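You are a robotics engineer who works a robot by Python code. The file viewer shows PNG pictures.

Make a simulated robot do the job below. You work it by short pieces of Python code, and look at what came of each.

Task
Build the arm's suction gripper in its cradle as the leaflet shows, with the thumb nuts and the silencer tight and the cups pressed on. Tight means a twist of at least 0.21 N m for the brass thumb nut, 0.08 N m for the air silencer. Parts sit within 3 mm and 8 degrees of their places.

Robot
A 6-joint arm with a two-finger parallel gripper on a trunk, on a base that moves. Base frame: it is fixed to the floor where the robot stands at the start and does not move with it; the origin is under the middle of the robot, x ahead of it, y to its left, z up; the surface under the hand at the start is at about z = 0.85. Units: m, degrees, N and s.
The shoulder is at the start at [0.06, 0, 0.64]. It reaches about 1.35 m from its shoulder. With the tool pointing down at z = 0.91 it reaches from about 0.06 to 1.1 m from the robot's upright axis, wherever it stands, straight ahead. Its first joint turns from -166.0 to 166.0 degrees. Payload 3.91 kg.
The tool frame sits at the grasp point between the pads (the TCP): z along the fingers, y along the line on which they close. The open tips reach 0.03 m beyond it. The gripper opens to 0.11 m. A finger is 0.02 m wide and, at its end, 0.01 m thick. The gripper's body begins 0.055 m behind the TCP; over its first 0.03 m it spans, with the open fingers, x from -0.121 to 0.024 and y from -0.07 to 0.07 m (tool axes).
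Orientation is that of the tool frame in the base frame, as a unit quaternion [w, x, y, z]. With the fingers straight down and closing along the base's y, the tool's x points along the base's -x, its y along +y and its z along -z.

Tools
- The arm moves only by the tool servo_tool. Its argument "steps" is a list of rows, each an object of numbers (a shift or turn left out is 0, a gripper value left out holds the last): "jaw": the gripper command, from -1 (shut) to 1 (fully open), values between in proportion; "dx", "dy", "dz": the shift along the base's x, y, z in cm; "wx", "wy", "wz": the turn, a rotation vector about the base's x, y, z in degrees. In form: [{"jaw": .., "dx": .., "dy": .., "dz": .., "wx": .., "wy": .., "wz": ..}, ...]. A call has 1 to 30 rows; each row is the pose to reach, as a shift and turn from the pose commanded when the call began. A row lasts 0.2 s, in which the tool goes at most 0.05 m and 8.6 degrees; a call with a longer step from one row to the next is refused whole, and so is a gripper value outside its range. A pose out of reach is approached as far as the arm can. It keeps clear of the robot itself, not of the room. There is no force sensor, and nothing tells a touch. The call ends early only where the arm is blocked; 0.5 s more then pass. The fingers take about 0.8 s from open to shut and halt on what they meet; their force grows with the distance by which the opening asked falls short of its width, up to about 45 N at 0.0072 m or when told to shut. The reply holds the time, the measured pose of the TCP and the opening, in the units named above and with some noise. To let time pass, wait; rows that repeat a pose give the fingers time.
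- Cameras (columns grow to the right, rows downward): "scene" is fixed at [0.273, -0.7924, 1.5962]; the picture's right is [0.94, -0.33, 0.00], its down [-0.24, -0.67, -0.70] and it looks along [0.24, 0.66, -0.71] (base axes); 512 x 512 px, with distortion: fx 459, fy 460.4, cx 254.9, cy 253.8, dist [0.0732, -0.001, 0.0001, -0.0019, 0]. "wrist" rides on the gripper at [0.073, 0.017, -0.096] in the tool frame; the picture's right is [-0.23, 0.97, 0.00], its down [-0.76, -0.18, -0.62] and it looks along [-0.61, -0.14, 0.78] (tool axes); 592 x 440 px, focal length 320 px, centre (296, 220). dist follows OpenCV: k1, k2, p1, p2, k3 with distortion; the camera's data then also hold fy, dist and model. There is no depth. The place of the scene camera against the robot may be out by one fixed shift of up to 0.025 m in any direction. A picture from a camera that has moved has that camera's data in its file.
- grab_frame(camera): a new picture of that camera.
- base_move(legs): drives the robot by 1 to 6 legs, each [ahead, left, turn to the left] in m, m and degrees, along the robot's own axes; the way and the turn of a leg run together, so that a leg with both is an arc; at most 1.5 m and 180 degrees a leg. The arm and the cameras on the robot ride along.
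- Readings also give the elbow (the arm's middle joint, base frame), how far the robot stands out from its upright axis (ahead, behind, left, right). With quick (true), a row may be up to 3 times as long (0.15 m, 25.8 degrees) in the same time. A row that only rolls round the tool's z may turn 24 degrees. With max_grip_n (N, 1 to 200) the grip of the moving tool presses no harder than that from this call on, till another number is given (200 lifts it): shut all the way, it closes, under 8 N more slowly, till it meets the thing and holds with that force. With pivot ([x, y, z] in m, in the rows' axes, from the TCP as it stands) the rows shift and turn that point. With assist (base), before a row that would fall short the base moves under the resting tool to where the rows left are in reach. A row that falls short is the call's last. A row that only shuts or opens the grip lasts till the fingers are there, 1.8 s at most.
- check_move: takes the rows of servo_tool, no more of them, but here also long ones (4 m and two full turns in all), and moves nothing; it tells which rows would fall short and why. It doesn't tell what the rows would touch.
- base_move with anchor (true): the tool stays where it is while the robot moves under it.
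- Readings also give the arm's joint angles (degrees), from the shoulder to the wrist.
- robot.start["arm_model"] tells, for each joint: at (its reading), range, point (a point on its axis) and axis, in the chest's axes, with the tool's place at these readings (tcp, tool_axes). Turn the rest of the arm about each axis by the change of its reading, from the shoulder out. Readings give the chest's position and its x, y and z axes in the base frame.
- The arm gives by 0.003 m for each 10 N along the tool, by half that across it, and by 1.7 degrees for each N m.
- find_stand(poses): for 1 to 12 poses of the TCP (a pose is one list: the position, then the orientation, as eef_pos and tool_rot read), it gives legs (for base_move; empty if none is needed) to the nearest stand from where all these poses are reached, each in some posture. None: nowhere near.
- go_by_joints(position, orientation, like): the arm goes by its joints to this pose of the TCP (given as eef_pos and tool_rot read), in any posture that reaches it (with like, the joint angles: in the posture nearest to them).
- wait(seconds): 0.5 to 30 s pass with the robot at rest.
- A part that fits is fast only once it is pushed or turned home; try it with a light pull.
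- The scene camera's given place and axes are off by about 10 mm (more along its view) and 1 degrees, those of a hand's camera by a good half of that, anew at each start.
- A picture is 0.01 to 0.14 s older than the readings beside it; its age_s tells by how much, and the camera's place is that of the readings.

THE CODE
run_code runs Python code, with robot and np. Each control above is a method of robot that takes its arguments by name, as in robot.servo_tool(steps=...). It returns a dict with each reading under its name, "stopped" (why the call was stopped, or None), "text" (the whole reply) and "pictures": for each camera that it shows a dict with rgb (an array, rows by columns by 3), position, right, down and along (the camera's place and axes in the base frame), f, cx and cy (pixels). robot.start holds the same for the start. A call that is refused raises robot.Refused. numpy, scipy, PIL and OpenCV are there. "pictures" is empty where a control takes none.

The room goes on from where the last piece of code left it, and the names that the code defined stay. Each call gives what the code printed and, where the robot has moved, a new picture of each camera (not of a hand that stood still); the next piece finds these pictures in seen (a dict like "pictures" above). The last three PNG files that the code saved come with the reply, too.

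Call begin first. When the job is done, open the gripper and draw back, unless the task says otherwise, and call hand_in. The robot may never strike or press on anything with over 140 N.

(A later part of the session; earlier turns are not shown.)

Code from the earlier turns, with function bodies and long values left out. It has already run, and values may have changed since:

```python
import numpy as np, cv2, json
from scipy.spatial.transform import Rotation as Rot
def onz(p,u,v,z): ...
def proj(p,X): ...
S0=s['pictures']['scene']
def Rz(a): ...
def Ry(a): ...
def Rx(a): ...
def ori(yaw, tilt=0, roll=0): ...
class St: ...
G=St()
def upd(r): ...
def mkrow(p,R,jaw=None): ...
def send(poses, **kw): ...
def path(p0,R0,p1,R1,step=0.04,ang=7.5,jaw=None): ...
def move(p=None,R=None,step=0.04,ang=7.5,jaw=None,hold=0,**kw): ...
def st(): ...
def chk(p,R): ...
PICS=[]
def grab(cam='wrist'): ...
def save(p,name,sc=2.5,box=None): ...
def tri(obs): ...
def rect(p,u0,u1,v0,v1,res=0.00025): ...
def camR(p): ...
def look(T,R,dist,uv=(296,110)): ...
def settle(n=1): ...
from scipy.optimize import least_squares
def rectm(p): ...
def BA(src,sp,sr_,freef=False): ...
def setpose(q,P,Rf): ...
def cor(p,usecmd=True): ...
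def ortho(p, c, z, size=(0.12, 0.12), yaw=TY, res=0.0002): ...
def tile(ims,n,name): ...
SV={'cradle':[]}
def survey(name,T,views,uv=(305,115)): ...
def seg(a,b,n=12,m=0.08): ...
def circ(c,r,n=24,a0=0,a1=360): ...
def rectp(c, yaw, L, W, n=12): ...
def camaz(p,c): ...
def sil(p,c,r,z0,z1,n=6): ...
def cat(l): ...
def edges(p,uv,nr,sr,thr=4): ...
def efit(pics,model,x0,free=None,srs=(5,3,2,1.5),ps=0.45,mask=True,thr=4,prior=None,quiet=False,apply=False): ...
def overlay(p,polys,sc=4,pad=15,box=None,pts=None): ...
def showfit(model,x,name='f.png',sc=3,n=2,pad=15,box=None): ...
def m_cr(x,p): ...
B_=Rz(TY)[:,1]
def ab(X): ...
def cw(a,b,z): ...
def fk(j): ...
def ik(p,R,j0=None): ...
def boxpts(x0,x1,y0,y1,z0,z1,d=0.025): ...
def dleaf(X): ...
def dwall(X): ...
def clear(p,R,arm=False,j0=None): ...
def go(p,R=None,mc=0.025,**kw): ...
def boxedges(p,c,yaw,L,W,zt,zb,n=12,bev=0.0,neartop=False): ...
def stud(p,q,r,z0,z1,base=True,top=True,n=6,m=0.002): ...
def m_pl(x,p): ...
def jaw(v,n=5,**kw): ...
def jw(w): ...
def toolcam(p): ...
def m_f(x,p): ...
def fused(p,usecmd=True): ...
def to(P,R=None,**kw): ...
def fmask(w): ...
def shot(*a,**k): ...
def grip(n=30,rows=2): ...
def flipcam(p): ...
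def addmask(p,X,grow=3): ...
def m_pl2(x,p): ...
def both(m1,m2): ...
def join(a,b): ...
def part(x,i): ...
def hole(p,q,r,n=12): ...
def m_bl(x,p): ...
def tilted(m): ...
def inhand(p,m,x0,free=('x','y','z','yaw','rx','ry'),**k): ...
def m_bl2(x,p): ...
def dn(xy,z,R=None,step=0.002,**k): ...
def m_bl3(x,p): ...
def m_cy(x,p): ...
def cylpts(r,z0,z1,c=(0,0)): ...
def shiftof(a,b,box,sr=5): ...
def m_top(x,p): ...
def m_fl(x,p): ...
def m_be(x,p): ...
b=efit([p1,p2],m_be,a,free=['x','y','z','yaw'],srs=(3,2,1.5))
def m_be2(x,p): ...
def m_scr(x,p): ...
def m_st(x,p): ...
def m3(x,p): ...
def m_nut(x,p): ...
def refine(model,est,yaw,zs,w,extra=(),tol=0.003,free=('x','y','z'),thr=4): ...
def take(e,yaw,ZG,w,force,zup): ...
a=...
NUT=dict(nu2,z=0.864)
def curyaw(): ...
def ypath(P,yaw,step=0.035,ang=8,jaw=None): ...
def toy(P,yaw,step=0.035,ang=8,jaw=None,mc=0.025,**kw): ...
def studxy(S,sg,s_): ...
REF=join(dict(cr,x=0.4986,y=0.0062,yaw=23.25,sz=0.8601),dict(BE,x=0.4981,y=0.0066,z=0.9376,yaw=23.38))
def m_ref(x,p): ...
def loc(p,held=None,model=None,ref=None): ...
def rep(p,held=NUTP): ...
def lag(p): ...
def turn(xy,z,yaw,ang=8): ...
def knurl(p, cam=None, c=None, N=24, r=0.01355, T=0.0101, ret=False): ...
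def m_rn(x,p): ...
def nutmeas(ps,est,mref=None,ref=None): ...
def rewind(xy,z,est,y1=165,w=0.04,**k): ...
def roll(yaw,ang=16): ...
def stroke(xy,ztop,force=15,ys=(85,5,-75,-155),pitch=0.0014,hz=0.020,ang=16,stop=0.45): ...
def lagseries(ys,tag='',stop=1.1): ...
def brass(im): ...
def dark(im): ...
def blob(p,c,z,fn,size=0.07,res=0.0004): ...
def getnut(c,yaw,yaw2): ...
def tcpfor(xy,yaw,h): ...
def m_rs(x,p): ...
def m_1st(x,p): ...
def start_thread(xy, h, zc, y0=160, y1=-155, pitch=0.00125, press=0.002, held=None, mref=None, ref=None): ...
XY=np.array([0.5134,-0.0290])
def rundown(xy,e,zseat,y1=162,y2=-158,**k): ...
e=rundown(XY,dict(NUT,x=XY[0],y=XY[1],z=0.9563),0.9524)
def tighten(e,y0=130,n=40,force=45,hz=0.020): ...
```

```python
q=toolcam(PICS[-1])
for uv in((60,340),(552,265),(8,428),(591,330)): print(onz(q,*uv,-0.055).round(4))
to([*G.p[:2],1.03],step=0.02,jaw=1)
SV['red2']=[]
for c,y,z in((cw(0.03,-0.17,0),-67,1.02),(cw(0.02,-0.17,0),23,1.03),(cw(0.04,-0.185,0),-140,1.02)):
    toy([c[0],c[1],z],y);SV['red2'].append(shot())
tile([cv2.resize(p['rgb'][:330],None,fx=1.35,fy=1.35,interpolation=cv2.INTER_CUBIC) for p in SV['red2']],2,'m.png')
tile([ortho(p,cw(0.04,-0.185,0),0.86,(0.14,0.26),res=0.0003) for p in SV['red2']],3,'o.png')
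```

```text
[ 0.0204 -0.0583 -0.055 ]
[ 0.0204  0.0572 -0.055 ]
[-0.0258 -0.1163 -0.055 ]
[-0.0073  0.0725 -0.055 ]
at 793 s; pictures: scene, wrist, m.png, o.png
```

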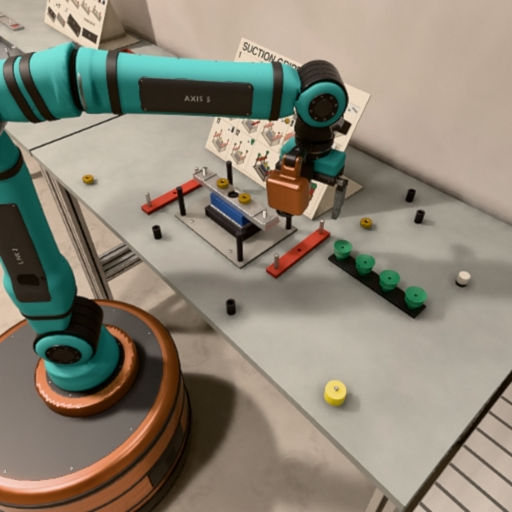

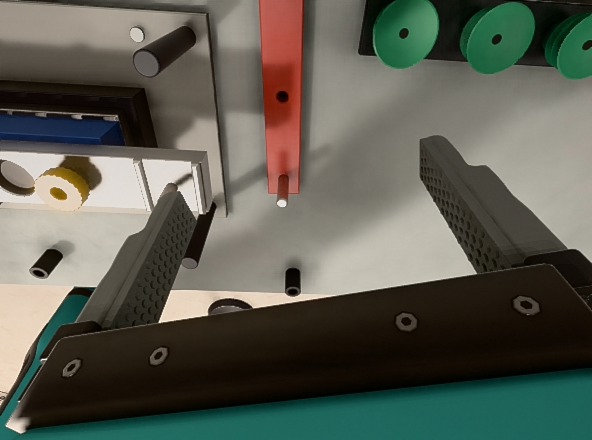

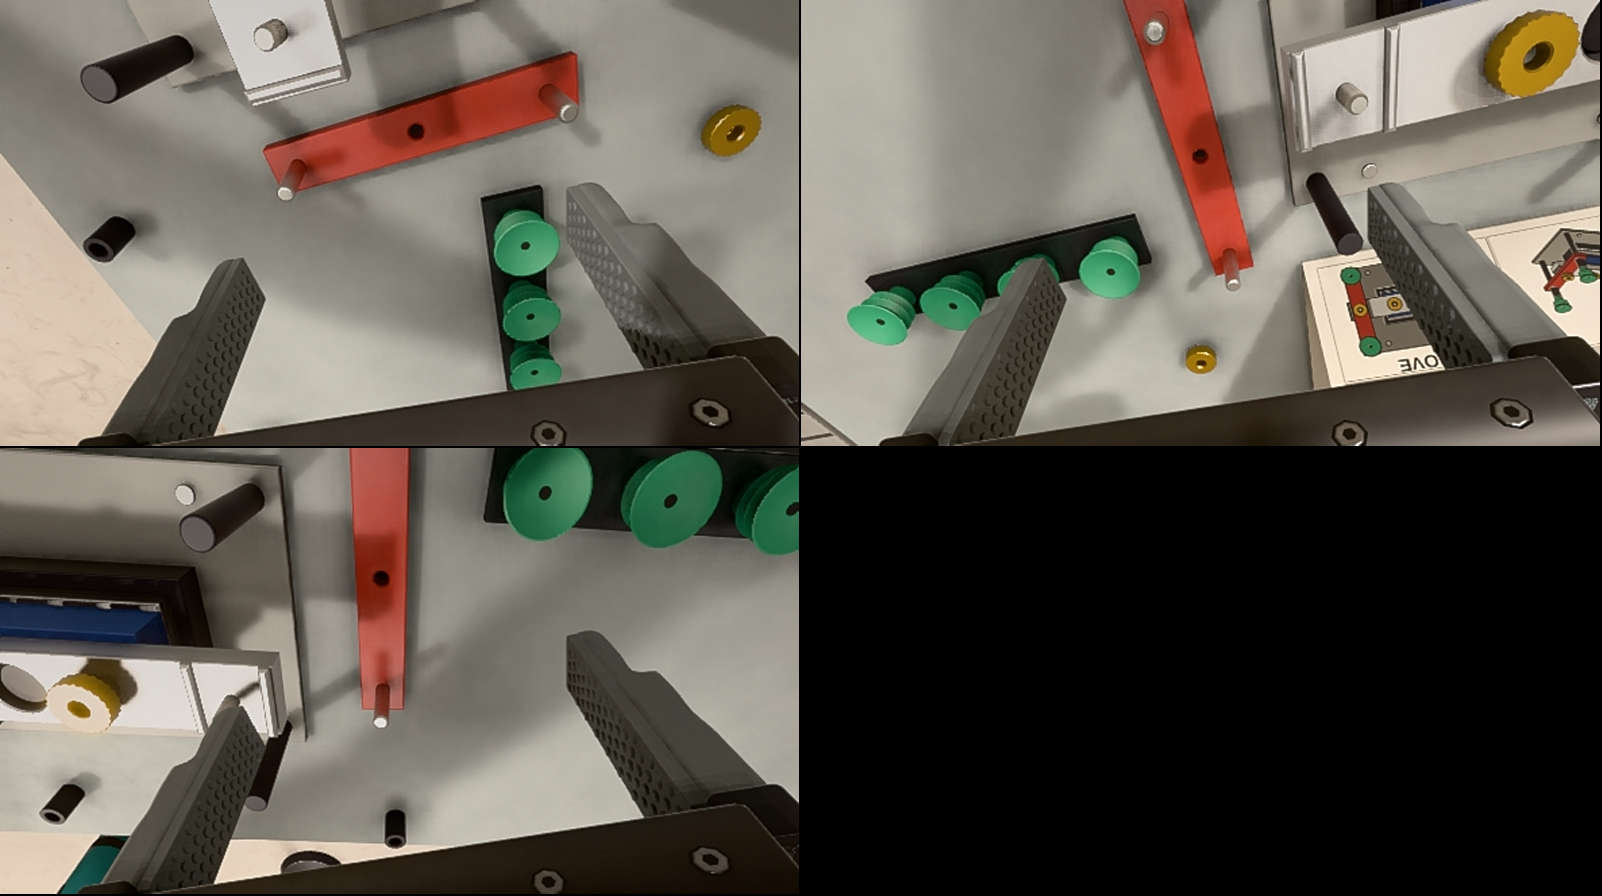

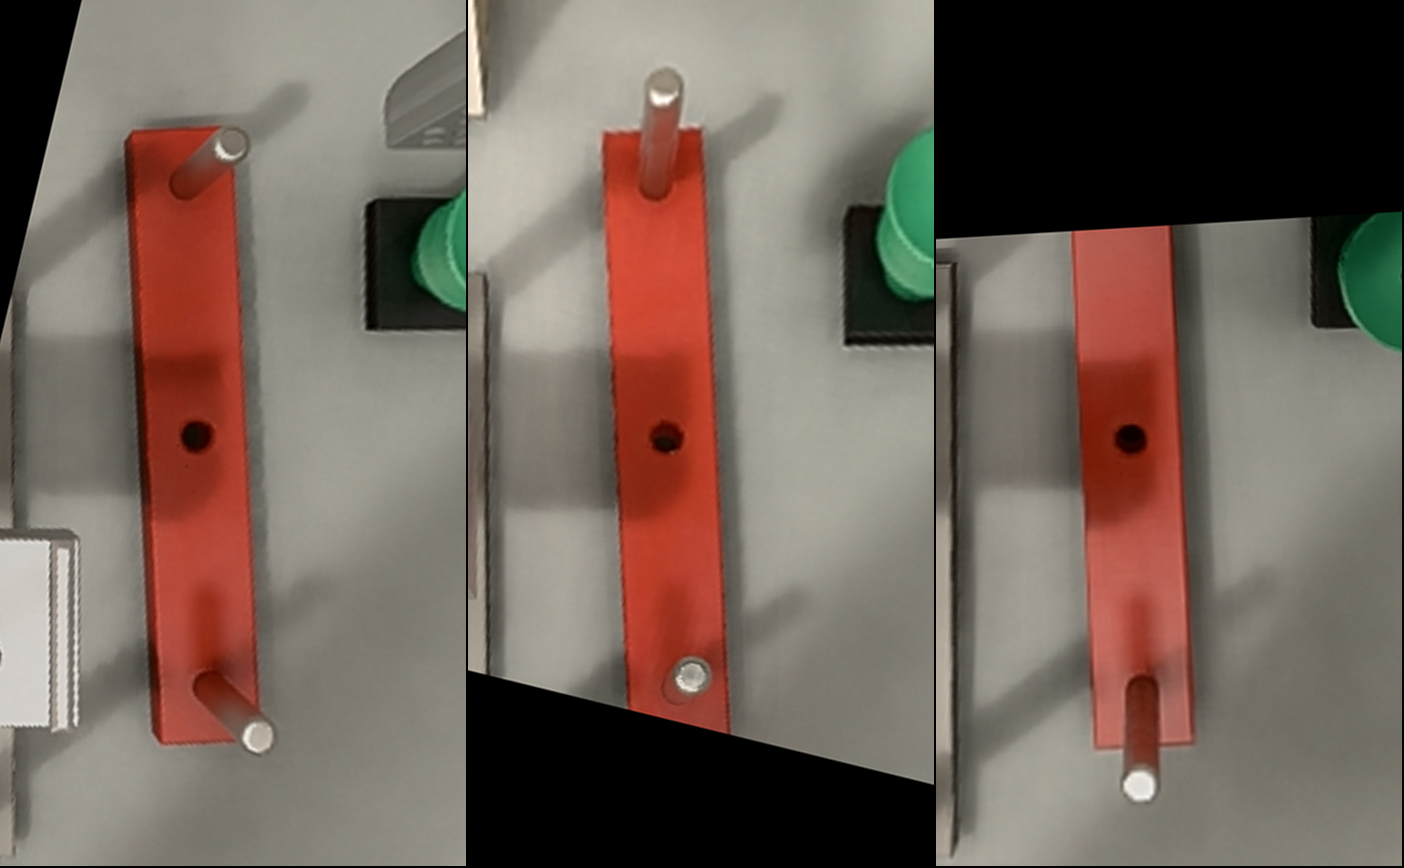

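```python
def m_red(x,p):
    c=np.array([x['x'],x['y'],x['z']]);Rr=Rz(x['yaw'])
    out=boxedges(p,c,x['yaw'],x['L'],x['W'],x['z'],x['z']-x['T'],n=14)+hole(p,c,x['r'])
    for sg in(1,-1): out+=stud(p,c+Rr@[0,sg*x['S'],0],x['rs'],x['z'],x['z']+x['H'],n=5,m=0.004)
    return out
c=cw(0.039,-0.174,0)
r2=efit(SV['red2'],m_red,dict(x=c[0],y=c[1],z=0.86,yaw=25.7-90,L=0.184,W=0.0298,T=0.01,r=0.0048,S=0.0755,rs=0.0045,H=0.033),srs=(3,2,1.5))
showfit(m_red,r2,sc=2.6,n=3);print(ab([r2['x'],r2['y']]))
def m_post(x,p):
    out=[]
    for sa in(1,-1):
        for sb in(1,-1): out+=stud(p,cw(sa*x['a'],sb*x['b'],0),x['r'],0.87,x['z'],base=False,n=5)
    return out
po=efit(SV['red2']+SV['cradle'],m_post,dict(a=0.0755,b=0.105,r=0.006,z=0.937),srs=(4,2,1.5))
def m_rib(x,p):
    c=np.array([REF['x2'],REF['y2'],0]);Rr=Rz(REF['yaw2']);out=[]
    for b,z in((x['b1'],x['z']),(x['b2'],x['z'])): out.append(seg(c+Rr@[-0.018,-b,z],c+Rr@[0.018,-b,z],6))
    return out
tile([ortho(p,cw(0,-0.105,0),z,(0.06,0.05),yaw=23.38,res=0.00015) for z in(0.9376,0.942) for p in SV['red2']],3,'o.png')
```

```text
x=602.75±0.28  y=-138.35±0.28  z=861.06±0.89  yaw=-64.17±0.03  L=184.17±0.63  W=29.19±0.15  T=13.00±0.57  r=4.50±0.07  S=75.31±0.26  rs=4.91±0.05  H=30.98±0.44 | n [100, 85, 63] mad 0.15 in 0.92
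   shifts [[-0.58, -0.11, 0.03], [0.19, 0.49, 0.17], [0.39, -0.37, -0.2]]
[ 0.0388 -0.1737]
a=75.25±0.12  b=104.17±0.17  r=6.78±0.03  z=936.59±0.36 | n [14, 15, 23, 26, 14, 21, 16] mad 0.09 in 0.95
   shifts [[-0.73, 0.34, 0.42], [0.04, -0.41, -0.19], [-0.28, -0.75, -0.13], [-0.35, -0.23, 0.23], [-0.08, 0.54, -0.0], [-0.06, -0.6, -0.18], [-0.47, 0.18, -0.13]]
at 793 s; pictures: o.png
```

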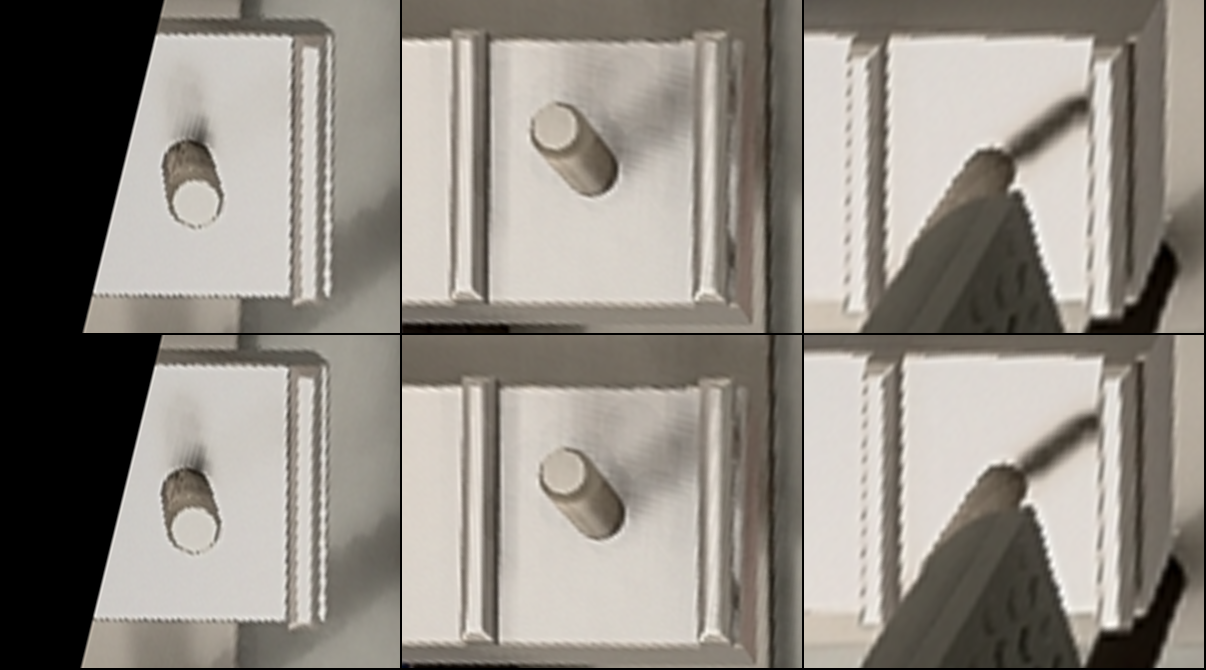

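```python
yaw=r2['yaw']+90;OFFX=0.012
def gxy(e,yaw,d): return np.array([e['x'],e['y']])+d*Rz(yaw)[:2,0]
toy([*gxy(r2,yaw,OFFX),1.02],yaw,jaw=jw(0.048))
to([*gxy(r2,yaw,OFFX),0.96],step=0.02);p1=shot()
to([*gxy(r2,yaw,OFFX),0.92],step=0.015);p2=shot()
r2['T']=0.011
a=efit([p1,p2]+SV['red2'],m_red,r2,free=[k for k in r2 if k!='T'],srs=(3,2,1.5))
b=efit([p1,p2],m_red,a,free=['x','y','z','yaw'],srs=(3,2,1.5));showfit(m_red,b,sc=2.5)
assert np.hypot(b['x']-r2['x'],b['y']-r2['y'])<0.002
r2=b;yaw=r2['yaw']+90
print(clear([*gxy(r2,yaw,OFFX),0.885],ori(yaw),True))
```

```text
Traceback (most recent call last):
  File "code72", line 6, in <module>
    to([*gxy(r2,yaw,OFFX),0.92],step=0.015);p2=shot()
    ~~^^^^^^^^^^^^^^^^^^^^^^^^^^^^^^^^^^^^^
  File "code25", line 15, in to
    def to(P,R=None,**kw): return go(np.array(P)-G.off,R,**kw)
                                  ~~^^^^^^^^^^^^^^^^^^^^^^^^^^
  File "code19", line 35, in go
    assert c>mc and ca>0.01 and abs(j[6])<171 and e<0.01,(a,c,ca,j,e)
           ^^^^^^^^^^^^^^^^^^^^^^^^^^^^^^^^^^^^^^^^^^^^^
AssertionError: (array([ 0.6142, -0.1345,  0.9191]), np.float64(0.024), np.float64(0.151), array([ 14.,  -1.,   0., 108.,   0.,  74., -39.]), np.float64(0.0))
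at 800 s; pictures: scene, wrist
```

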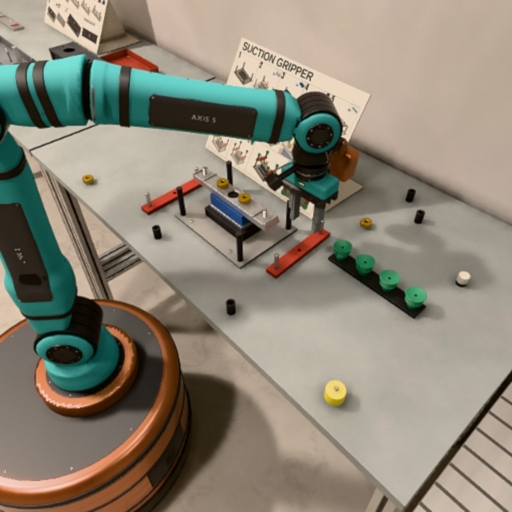

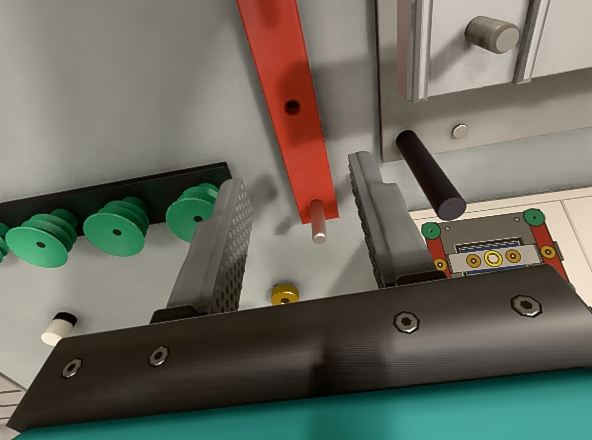

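```python
KP=[((686,487),cw(.0753,.1043,.9373)),((538,563),cw(-.0753,.1043,.9373)),((868,604),cw(.0753,-.1043,.9373)),((719,704),cw(-.0753,-.1043,.9373)),
((594,807),[.3764,-.1202,.864]),((1131,1033),[.6379,-.4147,.864]),((338,555),[.245,.2099,.883]),((461,451),[.372,.3352,.880]),((1283,1109),[.6927,-.4877,.865]),((897,750),[.6028,-.1384,.861])]
UV=np.array([k[0] for k in KP])/3-1/3;XX=np.array([k[1] for k in KP])
def scam(p,v):
    q=dict(p);Q=Rot.from_rotvec(v[3:]).as_matrix();q['position']=S0['position']+v[:3]
    for k in('right','down','along'): q[k]=Q@S0[k]
    return q
so=least_squares(lambda v:np.concatenate([(proj(scam(S0,v),XX)-UV).ravel(),v[:3]/0.03]),np.zeros(6));SV_=so.x;print(SV_,so.fun.round(1))
def sshot():
    p=scam(robot.grab_frame(camera='scene')['pictures']['scene'],SV_);p['P']=G.p+G.off;p['Rf']=G.R.copy();return p
to([*G.p[:2],1.03],step=0.02)
SP=[]
toy(cw(-0.05,-0.42,1.05),0)
for y in(-45,-135,45):
    toy(cw(-0.05,-0.42,1.05),y);settle();SP.append(sshot())
def planeview(p,ax,val,r0,r1,res=0.0005):
    # view resampled on a plane of the tool frame; ax=1: y=val (x right, z down); ax=0: x=val (y right, z down)
    us=np.arange(*r0,res);vs=np.arange(*r1,res);U,V=np.meshgrid(us,vs);Wv=np.full(U.shape,val)
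    X=np.stack([U,Wv,V] if ax==1 else [Wv,U,V],-1).reshape(-1,3)@p['Rf'].T+p['P'];m=proj(p,X).astype(np.float32).reshape(*U.shape,2)
    im=cv2.remap(p['rgb'],m[...,0],m[...,1],cv2.INTER_CUBIC).copy()
    for u in np.arange(-0.2,0.2,0.02):
        for v in np.arange(-0.3,0.1,0.02): cv2.circle(im,(int((u-r0[0])/res),int((v-r1[0])/res)),3 if abs(u)<1e-6 or abs(v)<1e-6 else 1,(255,255,0),-1)
    return im
tile([cv2.resize(p['rgb'][130:400,280:512],None,fx=2.3,fy=2.3,interpolation=cv2.INTER_CUBIC) for p in SP],3,'m.png')
for p in SP: print(p['Rf'].T@(p['position']-p['P']))
tile([planeview(SP[0],1,0,(-0.18,0.13),(-0.26,0.05)),planeview(SP[1],0,-0.11,(-0.13,0.13),(-0.26,0.05)),planeview(SP[2],0,0,(-0.13,0.13),(-0.26,0.05))],3,'o.png')
```

```text
[-0.0015  0.0054 -0.0077 -0.0045  0.0083 -0.0023] [ 0.1 -0.2 -0.3  0.4  0.5  0.3 -0.4 -1.2  0.5  0.2  0.3  0.5 -0.3  0.4 -0.  -0.1 -0.6 -0.2  0.3  0.  -0.1  0.2 -0.3]
[-0.0287 -0.519  -0.5385]
[-0.519   0.0287 -0.5385]
[ 0.519  -0.0287 -0.5385]
at 816 s; pictures: scene, wrist, m.png, o.png
```

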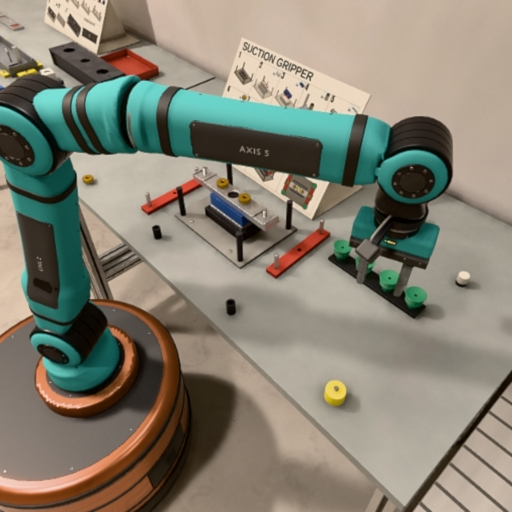

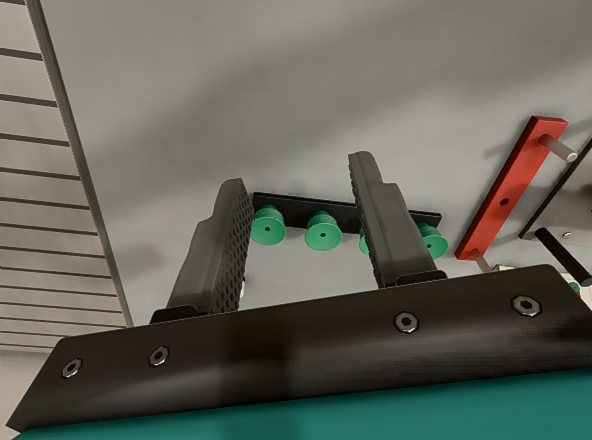

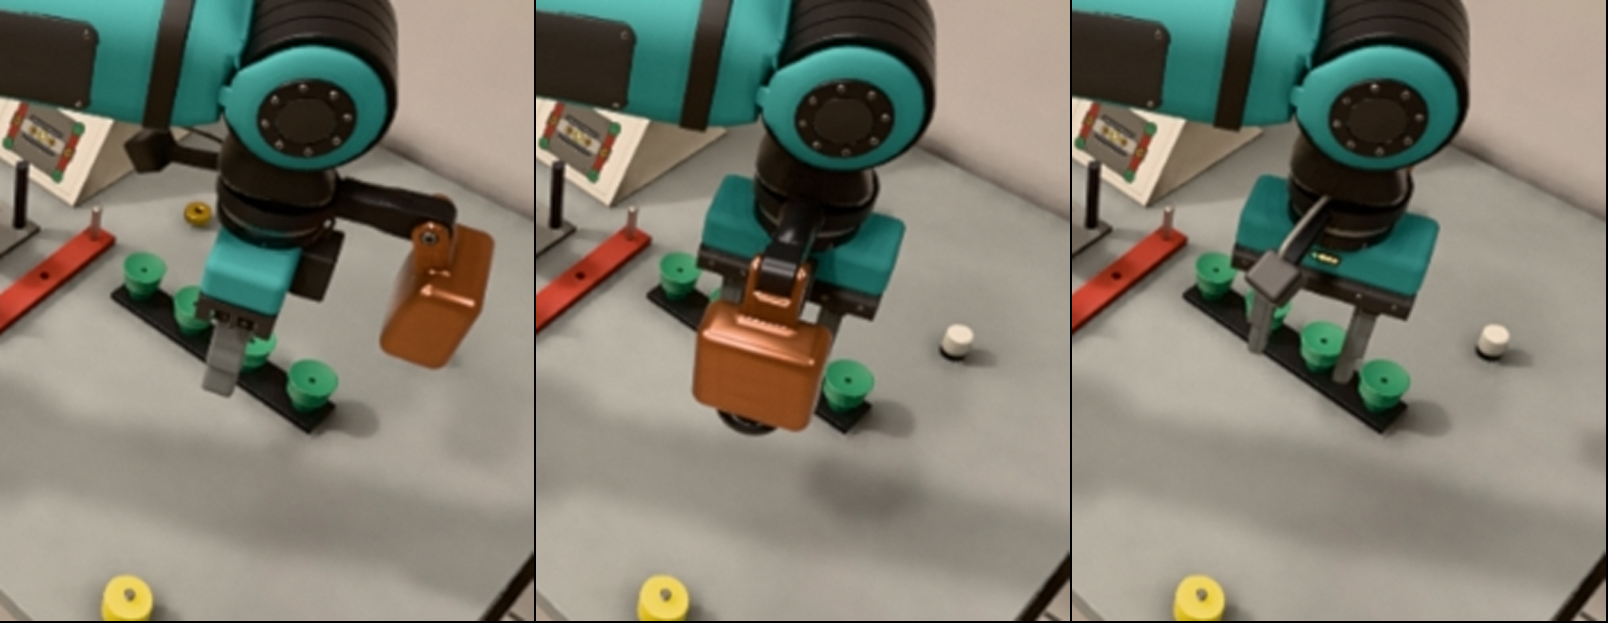

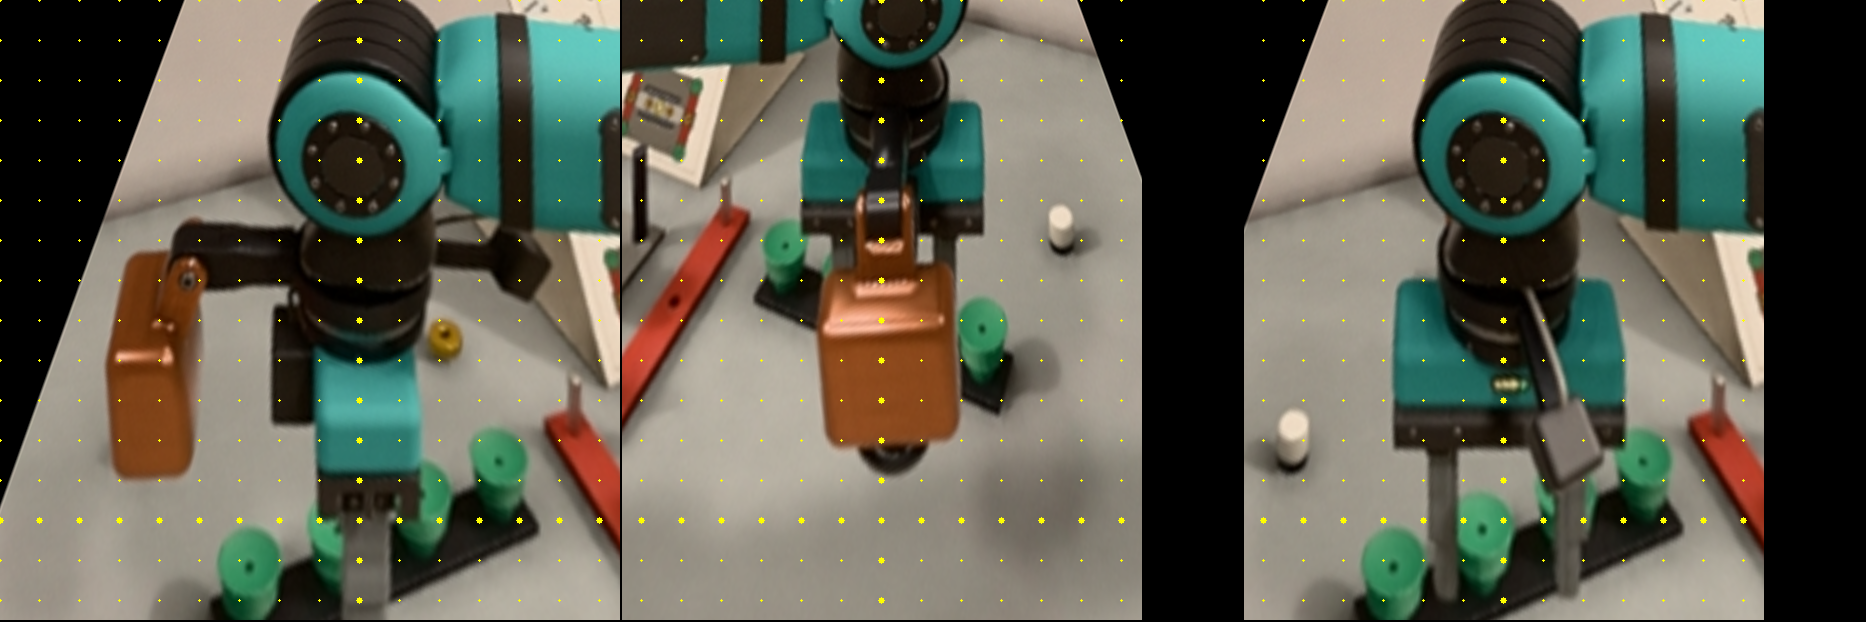

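```python
HB=[(-.026,.026,-.06,.06,-.115,-.055),(-.045,.04,-.04,.04,-.17,-.07),(-.124,-.078,-.036,.036,-.125,-.049),(-.12,-.082,-.019,.019,-.05,-.029),(-.1,-.03,-.015,.015,-.16,-.11),(.06,.102,-.003,.037,-.135,-.088),(.03,.07,-.005,.03,-.14,-.105),(-.06,.06,-.06,.06,-.26,-.15)]
HP=np.vstack([boxpts(*b,0.015) for b in HB]+[boxpts(-.012,.012,-.075,.075,-.05,.03)])
def obst():
    O=[cylpts(0.007,0.9,0.9375,cw(sa*.0753,sb*.1043,0)[:2]) for sa in(1,-1) for sb in(1,-1)]
    O.append(np.array([cw(a,b,0.9425) for a in np.linspace(-.02,.02,9) for b in np.linspace(-.127,.127,40)]))
    O+=[cylpts(0.004,0.95,0.957,cw(0,b,0)[:2]) for b in(-.105,.105)]+[cylpts(0.014,0.95,0.953,cw(0,b,0)[:2]) for b in(-.038,.038)]
    return np.vstack(O+G.extra)
G.extra=[]
def oclear(p,R):
    Y=(obst()-np.array(p))@R;best=[]
    for b in HB:
        lo=np.array(b[0::2]);hi=np.array(b[1::2]);best.append(np.linalg.norm(np.maximum(0,np.maximum(lo-Y,Y-hi)),axis=1).min())
    return np.round(np.array(best)*1e3,1)
P_=[*gxy(r2,yaw,OFFX),0.885];print(clear(P_,ori(yaw),True),oclear(P_,ori(yaw)))
toy([*gxy(r2,yaw,OFFX),1.03],yaw)
to([*gxy(r2,yaw,OFFX),0.96],step=0.02);p1=shot()
to([*gxy(r2,yaw,OFFX),0.92],step=0.015);p2=shot()
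r2['T']=0.011
a=efit([p1,p2]+SV['red2'],m_red,r2,free=[k for k in r2 if k!='T'],srs=(3,2,1.5))
b=efit([p1,p2],m_red,a,free=['x','y','z','yaw'],srs=(3,2,1.5));showfit(m_red,b,sc=2.5)
assert np.hypot(b['x']-r2['x'],b['y']-r2['y'])<0.002
r2=b;yaw=r2['yaw']+90
```

```text
(np.float64(0.018), np.float64(0.134), array([ 13.,  -1.,   0., 111.,  -0.,  70., -39.]), np.float64(0.0)) [ 2.2 14.6 52.6 66.1 73.5 32.8 49.2 78.3]
x=602.81±0.24  y=-138.79±0.21  z=860.56±0.63  yaw=-64.25±0.03  L=184.56±0.51  W=29.68±0.11  r=4.47±0.05  S=75.48±0.21  rs=4.89±0.04  H=31.61±0.25 | n [62, 64, 99, 87, 61] mad 0.18 in 0.91
   shifts [[-0.51, 0.62, -0.24], [0.41, 0.52, 0.04], [-0.49, -0.53, 0.15], [0.05, 0.08, 0.29], [0.54, -0.69, -0.24]]
x=602.80±0.34  y=-139.36±0.32  z=860.72±0.38  yaw=-64.37±0.05 | n [62, 64] mad 0.21 in 0.90
   shifts [[-0.45, 0.06, -0.16], [0.45, -0.06, 0.16]]
at 822 s; pictures: scene, wrist, f.png
```

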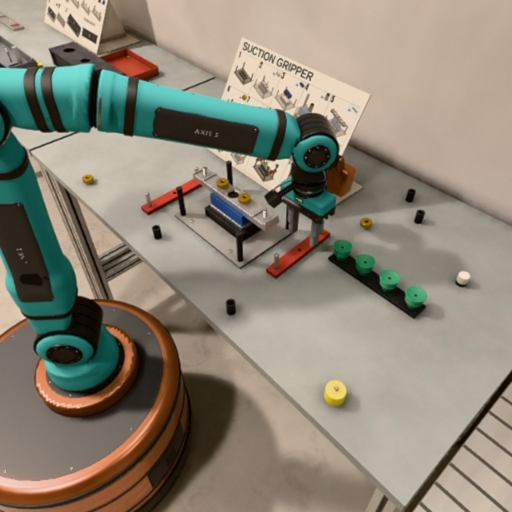

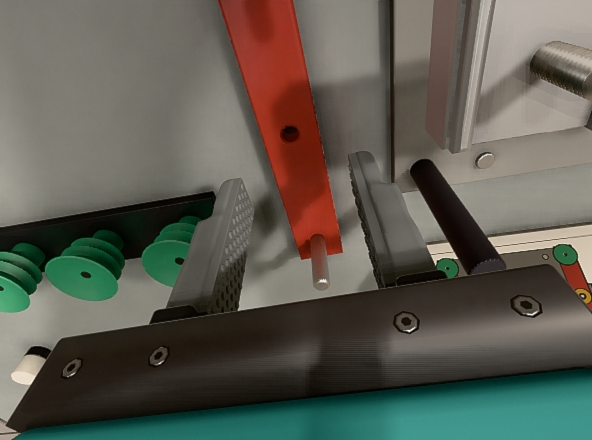

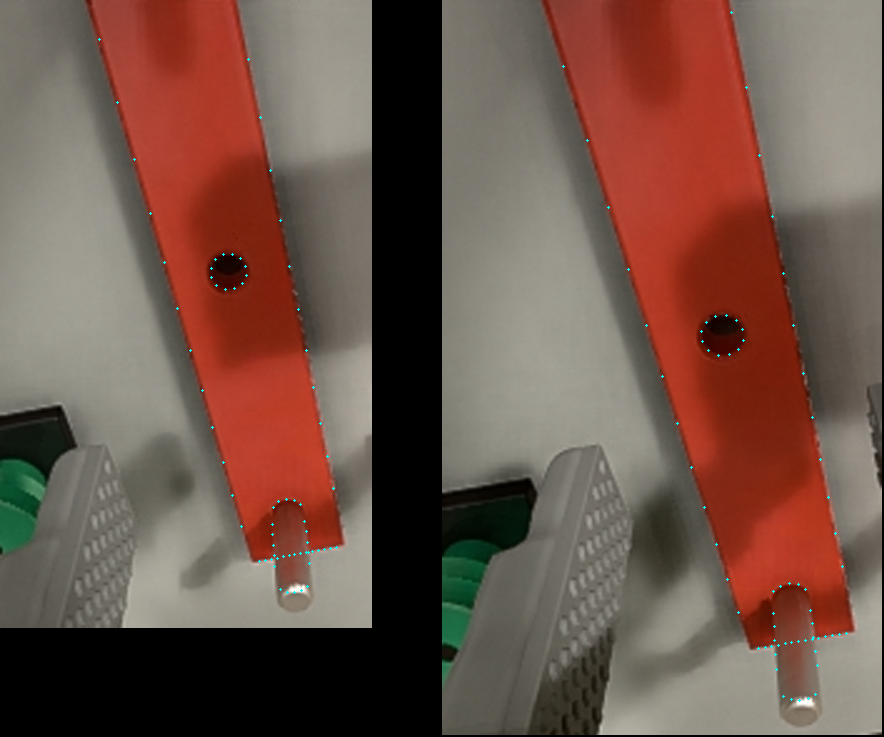

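```python
r2=efit([p1,p2]+SV['red2'],m_red,dict(r2,H=0.038),free=['x','y','z','yaw','H'],srs=(3,2,1.5));RED=dict(r2)
r2=efit([p1,p2],m_red,r2,free=['x','y','z','yaw'],srs=(3,2,1.5))
OFFX=0.0145;ZG=0.8848;yaw=r2['yaw']+90
P_=[*gxy(r2,yaw,OFFX),ZG];print(clear(P_,ori(yaw),True),oclear(P_,ori(yaw)))
to([*P_[:2],0.895],ori(yaw),step=0.008,mc=0.012,jaw=jw(0.042))
p=dn(P_[:2],ZG,step=0.003,mc=0.012)
assert np.abs(p['dev']).max()<0.002
print(grip(40))
to([*P_[:2],0.90],step=0.005,mc=0.012);to([*P_[:2],0.93],step=0.012,mc=0.012);p=shot()
x0=dict(r2);x0.update(x=-OFFX,y=0,z=r2['z']-ZG,yaw=-90)
h=inhand(p,m_red,x0,free=('x','y','z','yaw','ry'));showfit(tilted(m_red),h,sc=3,box=(150,0,450,320))
```

```text
x=602.82±0.21  y=-138.83±0.20  z=860.59±0.24  yaw=-64.24±0.03  H=39.35±0.15 | n [65, 66, 105, 85, 65] mad 0.19 in 0.91
   shifts [[-0.43, 0.72, -0.46], [0.44, 0.49, 0.02], [-0.48, -0.58, 0.25], [-0.09, 0.1, 0.28], [0.56, -0.73, -0.09]]
x=602.73±0.34  y=-139.41±0.32  z=860.90±0.37  yaw=-64.36±0.04 | n [64, 66] mad 0.20 in 0.94
   shifts [[-0.44, 0.07, -0.2], [0.44, -0.07, 0.2]]
(np.float64(0.018), np.float64(0.133), array([ 13.,  -1.,   0., 111.,   0.,  70., -39.]), np.float64(0.0)) [ 2.9 14.9 55.1 68.5 74.1 32.9 49.6 78.1]
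z 884.8 dev [-0.4  0.4 -0.1] rot [0.23 0.21 0.26] w 0.0421
0.0296
ry=-0.21±0.20  x=-15.11±0.24  y=0.01±0.08  z=-23.35±0.37  yaw=-89.77±0.06 | n [34] mad 0.18 in 0.88
at 831 s; pictures: scene, wrist, f.png
```

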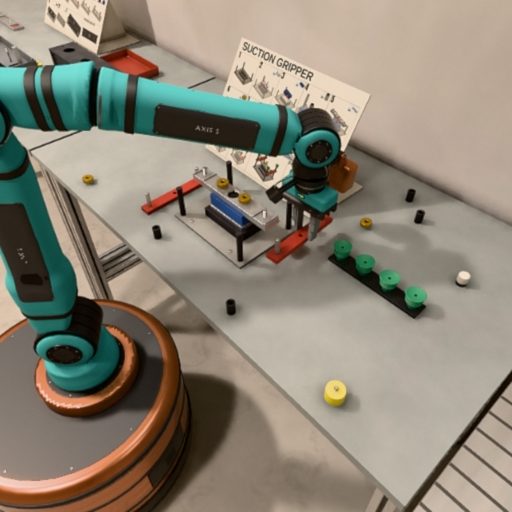

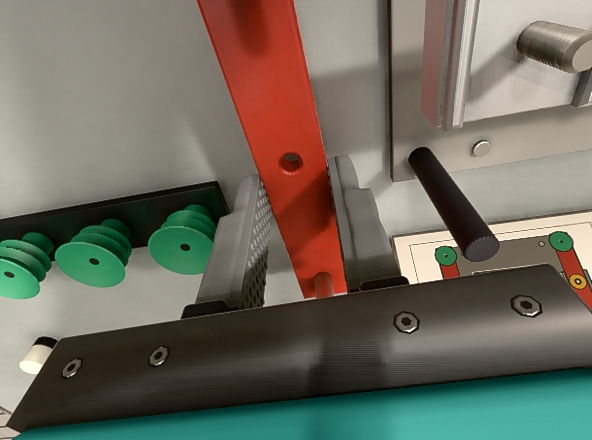

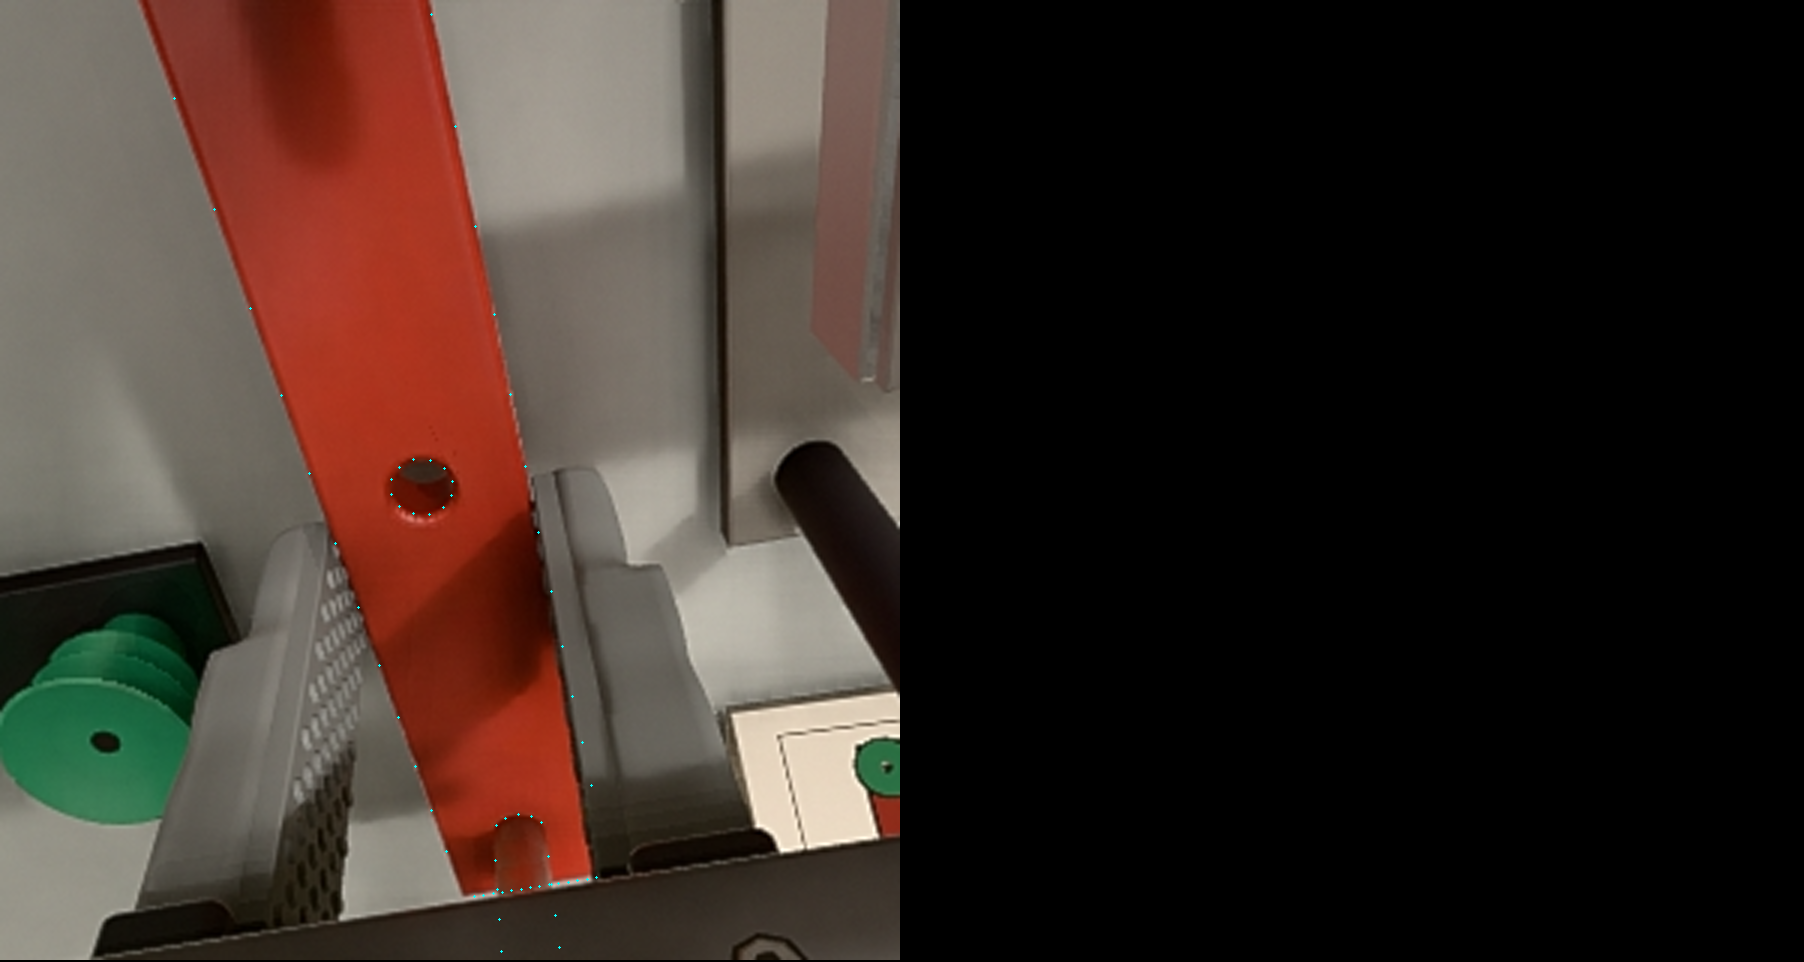

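```python
hr=dict(h,x=-0.01485,y=-0.00005)
to([*G.p[:2],1.015],step=0.02)
E2=studxy(dict(x=REF['x2'],y=REF['y2'],yaw=REF['yaw2']),-1,0.10493)
yaw=REF['yaw2']-0.15
to([*(tcpfor(E2,yaw,hr)-0.03*B_[:2]),1.005],ori(yaw),step=0.02);p1=shot()
to([*tcpfor(E2,yaw,hr),1.0],ori(yaw),step=0.015);p2=shot()
BARP=boxpts(-.107,.078,-.015,.015,-.035,-.0235,1);BARP[:,0]=np.maximum(BARP[:,0],-0.08)
for q in(p1,p2): addmask(q,BARP,2)
def m_rn2(x,p): return m_scr(part(x,1),p)+m_be2(part(x,2),p)
j9=efit([p1,p2],m_ref,REF,free=['x1','y1','x2','y2','z2','yaw2'],srs=(3,2,1.5),thr=3);showfit(m_ref,j9,sc=2,box=(150,0,592,300))
print(studxy(part(j9,2),-1,0.10493),E2,G.off)
h=inhand(p2,m_red,h,free=('x','y','z','yaw','ry'))
```

```text
x1=498.43±0.35  y1=7.23±0.39  x2=498.06±0.32  y2=6.11±0.34  z2=938.60±0.32  yaw2=22.75±0.05 | n [68, 53] mad 0.25 in 0.87
   shifts [[0.08, -0.08, 0.02], [-0.08, 0.08, -0.2]]
[ 0.5386 -0.0907] [ 0.5397 -0.0897] [-0.0009  0.0016  0.001 ]
ry=0.01±0.19  x=-15.06±0.22  y=0.05±0.07  z=-23.10±0.35  yaw=-89.81±0.06 | n [32] mad 0.13 in 0.94
at 836 s; pictures: scene, wrist, f.png
```

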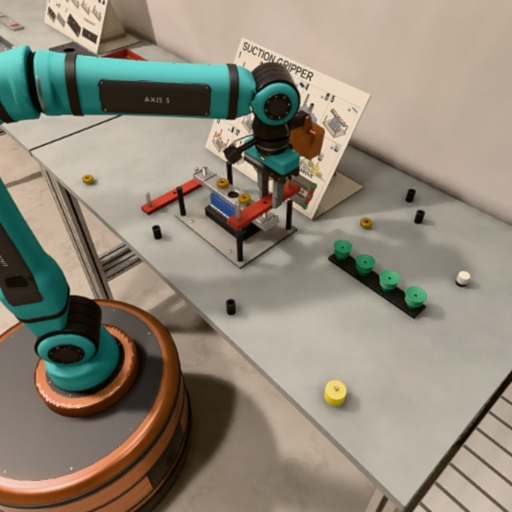

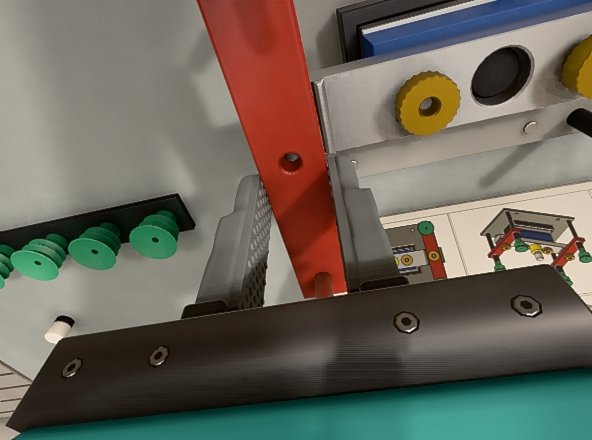

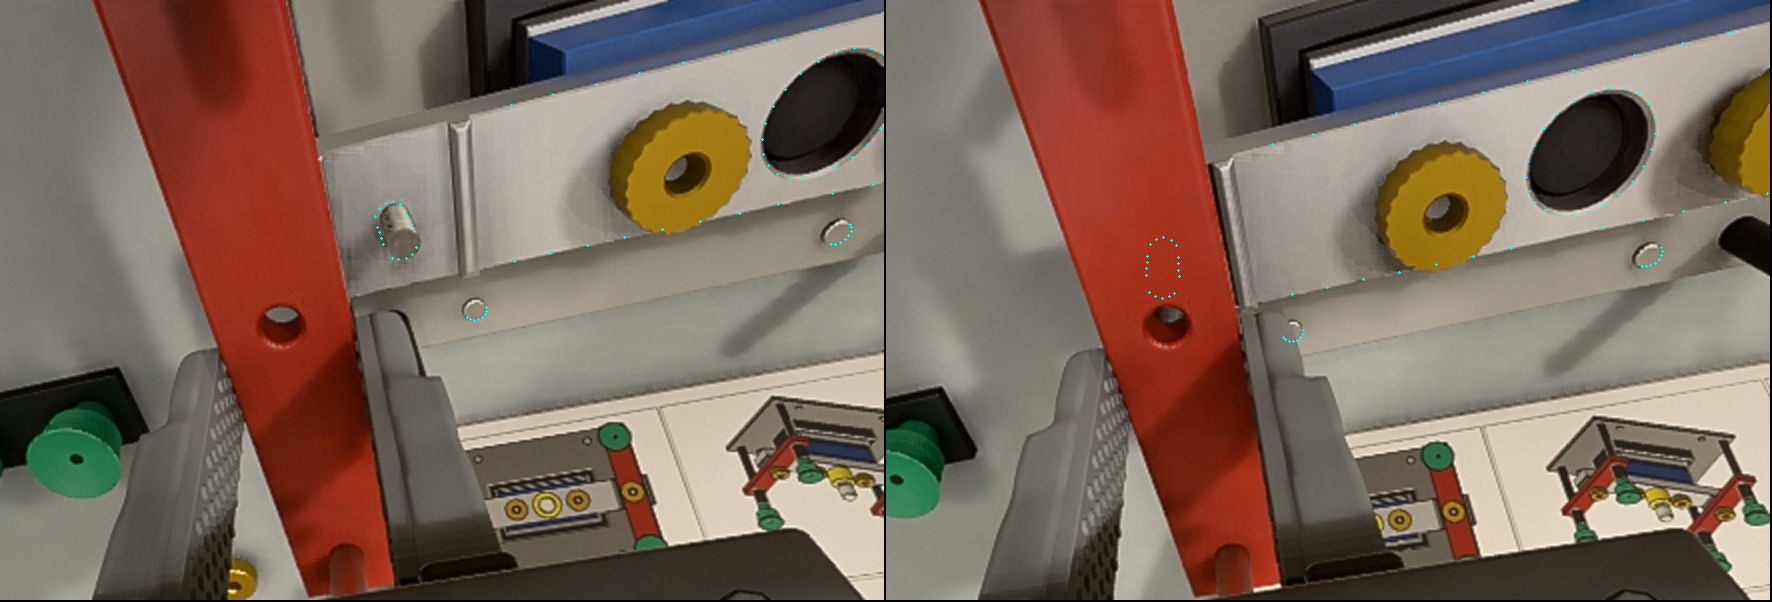

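```python
for q in SV['red2']: q['mask']=fmask(q['w'])
j10=efit(SV['red2']+[p1,p2],m_ref,dict(j9),free=['x1','y1','x2','y2','z2','yaw2'],srs=(4,3,2,1.5),thr=3)
print(studxy(part(j10,2),-1,0.10493))
def m_es(x,p): return stud(p,[x['x'],x['y'],0],0.0039,x['z']-0.0182,x['z'],n=6)
E=studxy(part(j10,2),-1,0.10493)
es=efit(G.fit[:4],m_es,dict(x=E[0],y=E[1],z=0.9562),ps=0.1,srs=(4,2,1.5),thr=3);showfit(m_es,es,sc=6,n=4)
```

```text
x1=498.29±0.23  y1=7.19±0.24  x2=498.12±0.21  y2=7.48±0.21  z2=936.93±0.18  yaw2=22.83±0.05 | n [18, 42, 50, 68, 53] mad 0.29 in 0.82
   shifts [[-0.25, -0.31, 0.34], [-0.09, -0.19, 0.44], [0.44, -0.03, -0.16], [0.04, 0.1, -0.2], [-0.14, 0.42, -0.53]]
[ 0.5388 -0.0892]
x=538.85±0.07  y=-89.21±0.07  z=955.45±0.20 | n [22, 22, 6, 22] mad 0.16 in 0.90
   shifts [[-0.04, -0.04, 0.02], [0.03, 0.03, 0.01], [0.04, -0.03, -0.04], [-0.03, 0.03, 0.01]]
at 836 s; pictures: f.png
```

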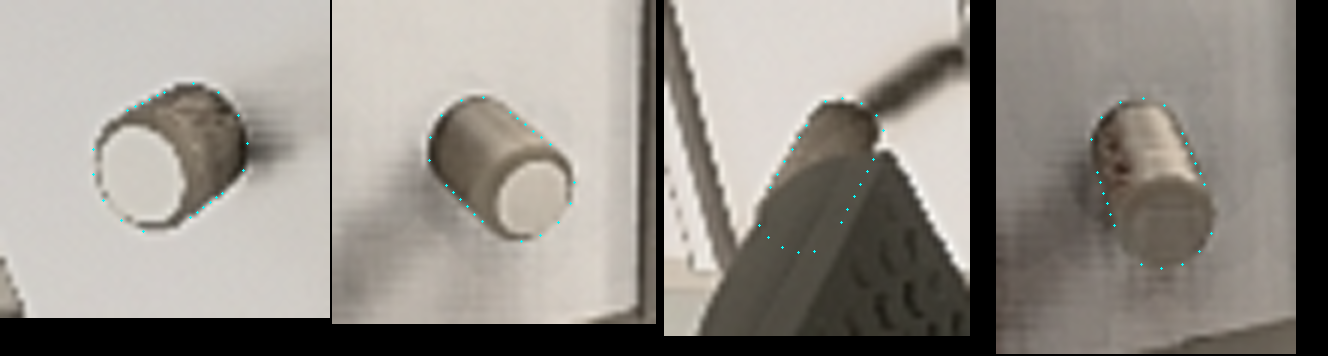

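```python
yaw=22.65;t=tcpfor([0.53885,-0.0893],yaw,hr)
p=dn(t,0.995,ori(yaw),step=0.003);p=dn(t,0.987,step=0.0015)
h2=inhand(p,m_red,h,free=('x','y','z','yaw','ry'))
assert p['dev'][2]<0.002
p=dn(t,0.980,step=0.0015)
assert p['dev'][2]<0.002
p=dn(t,0.9745,step=0.0015)
h2=inhand(p,m_red,h,free=('x','y','z','yaw','ry'))
save(p,'w.png',3,(130,0,470,320))
```

```text
z 995.0 dev [ 0.2  0.1 -0.2] rot [0.14 0.18 0.11] w 0.0296
z 987.0 dev [ 0.3 -0.6  0.5] rot [0.22 0.12 0.11] w 0.0296
ry=-0.05±0.20  x=-15.22±0.22  y=0.07±0.07  z=-23.03±0.36  yaw=-89.80±0.06 | n [33] mad 0.13 in 0.88
z 980.0 dev [0.1 0.3 0.1] rot [0.19 0.15 0.08] w 0.0296
z 974.5 dev [-0.4 -0.   0.7] rot [0.15 0.2  0.11] w 0.0296
ry=-0.06±0.21  x=-14.97±0.25  y=0.02±0.08  z=-23.27±0.36  yaw=-89.81±0.06 | n [31] mad 0.15 in 0.81
at 843 s; pictures: scene, wrist, w.png
```

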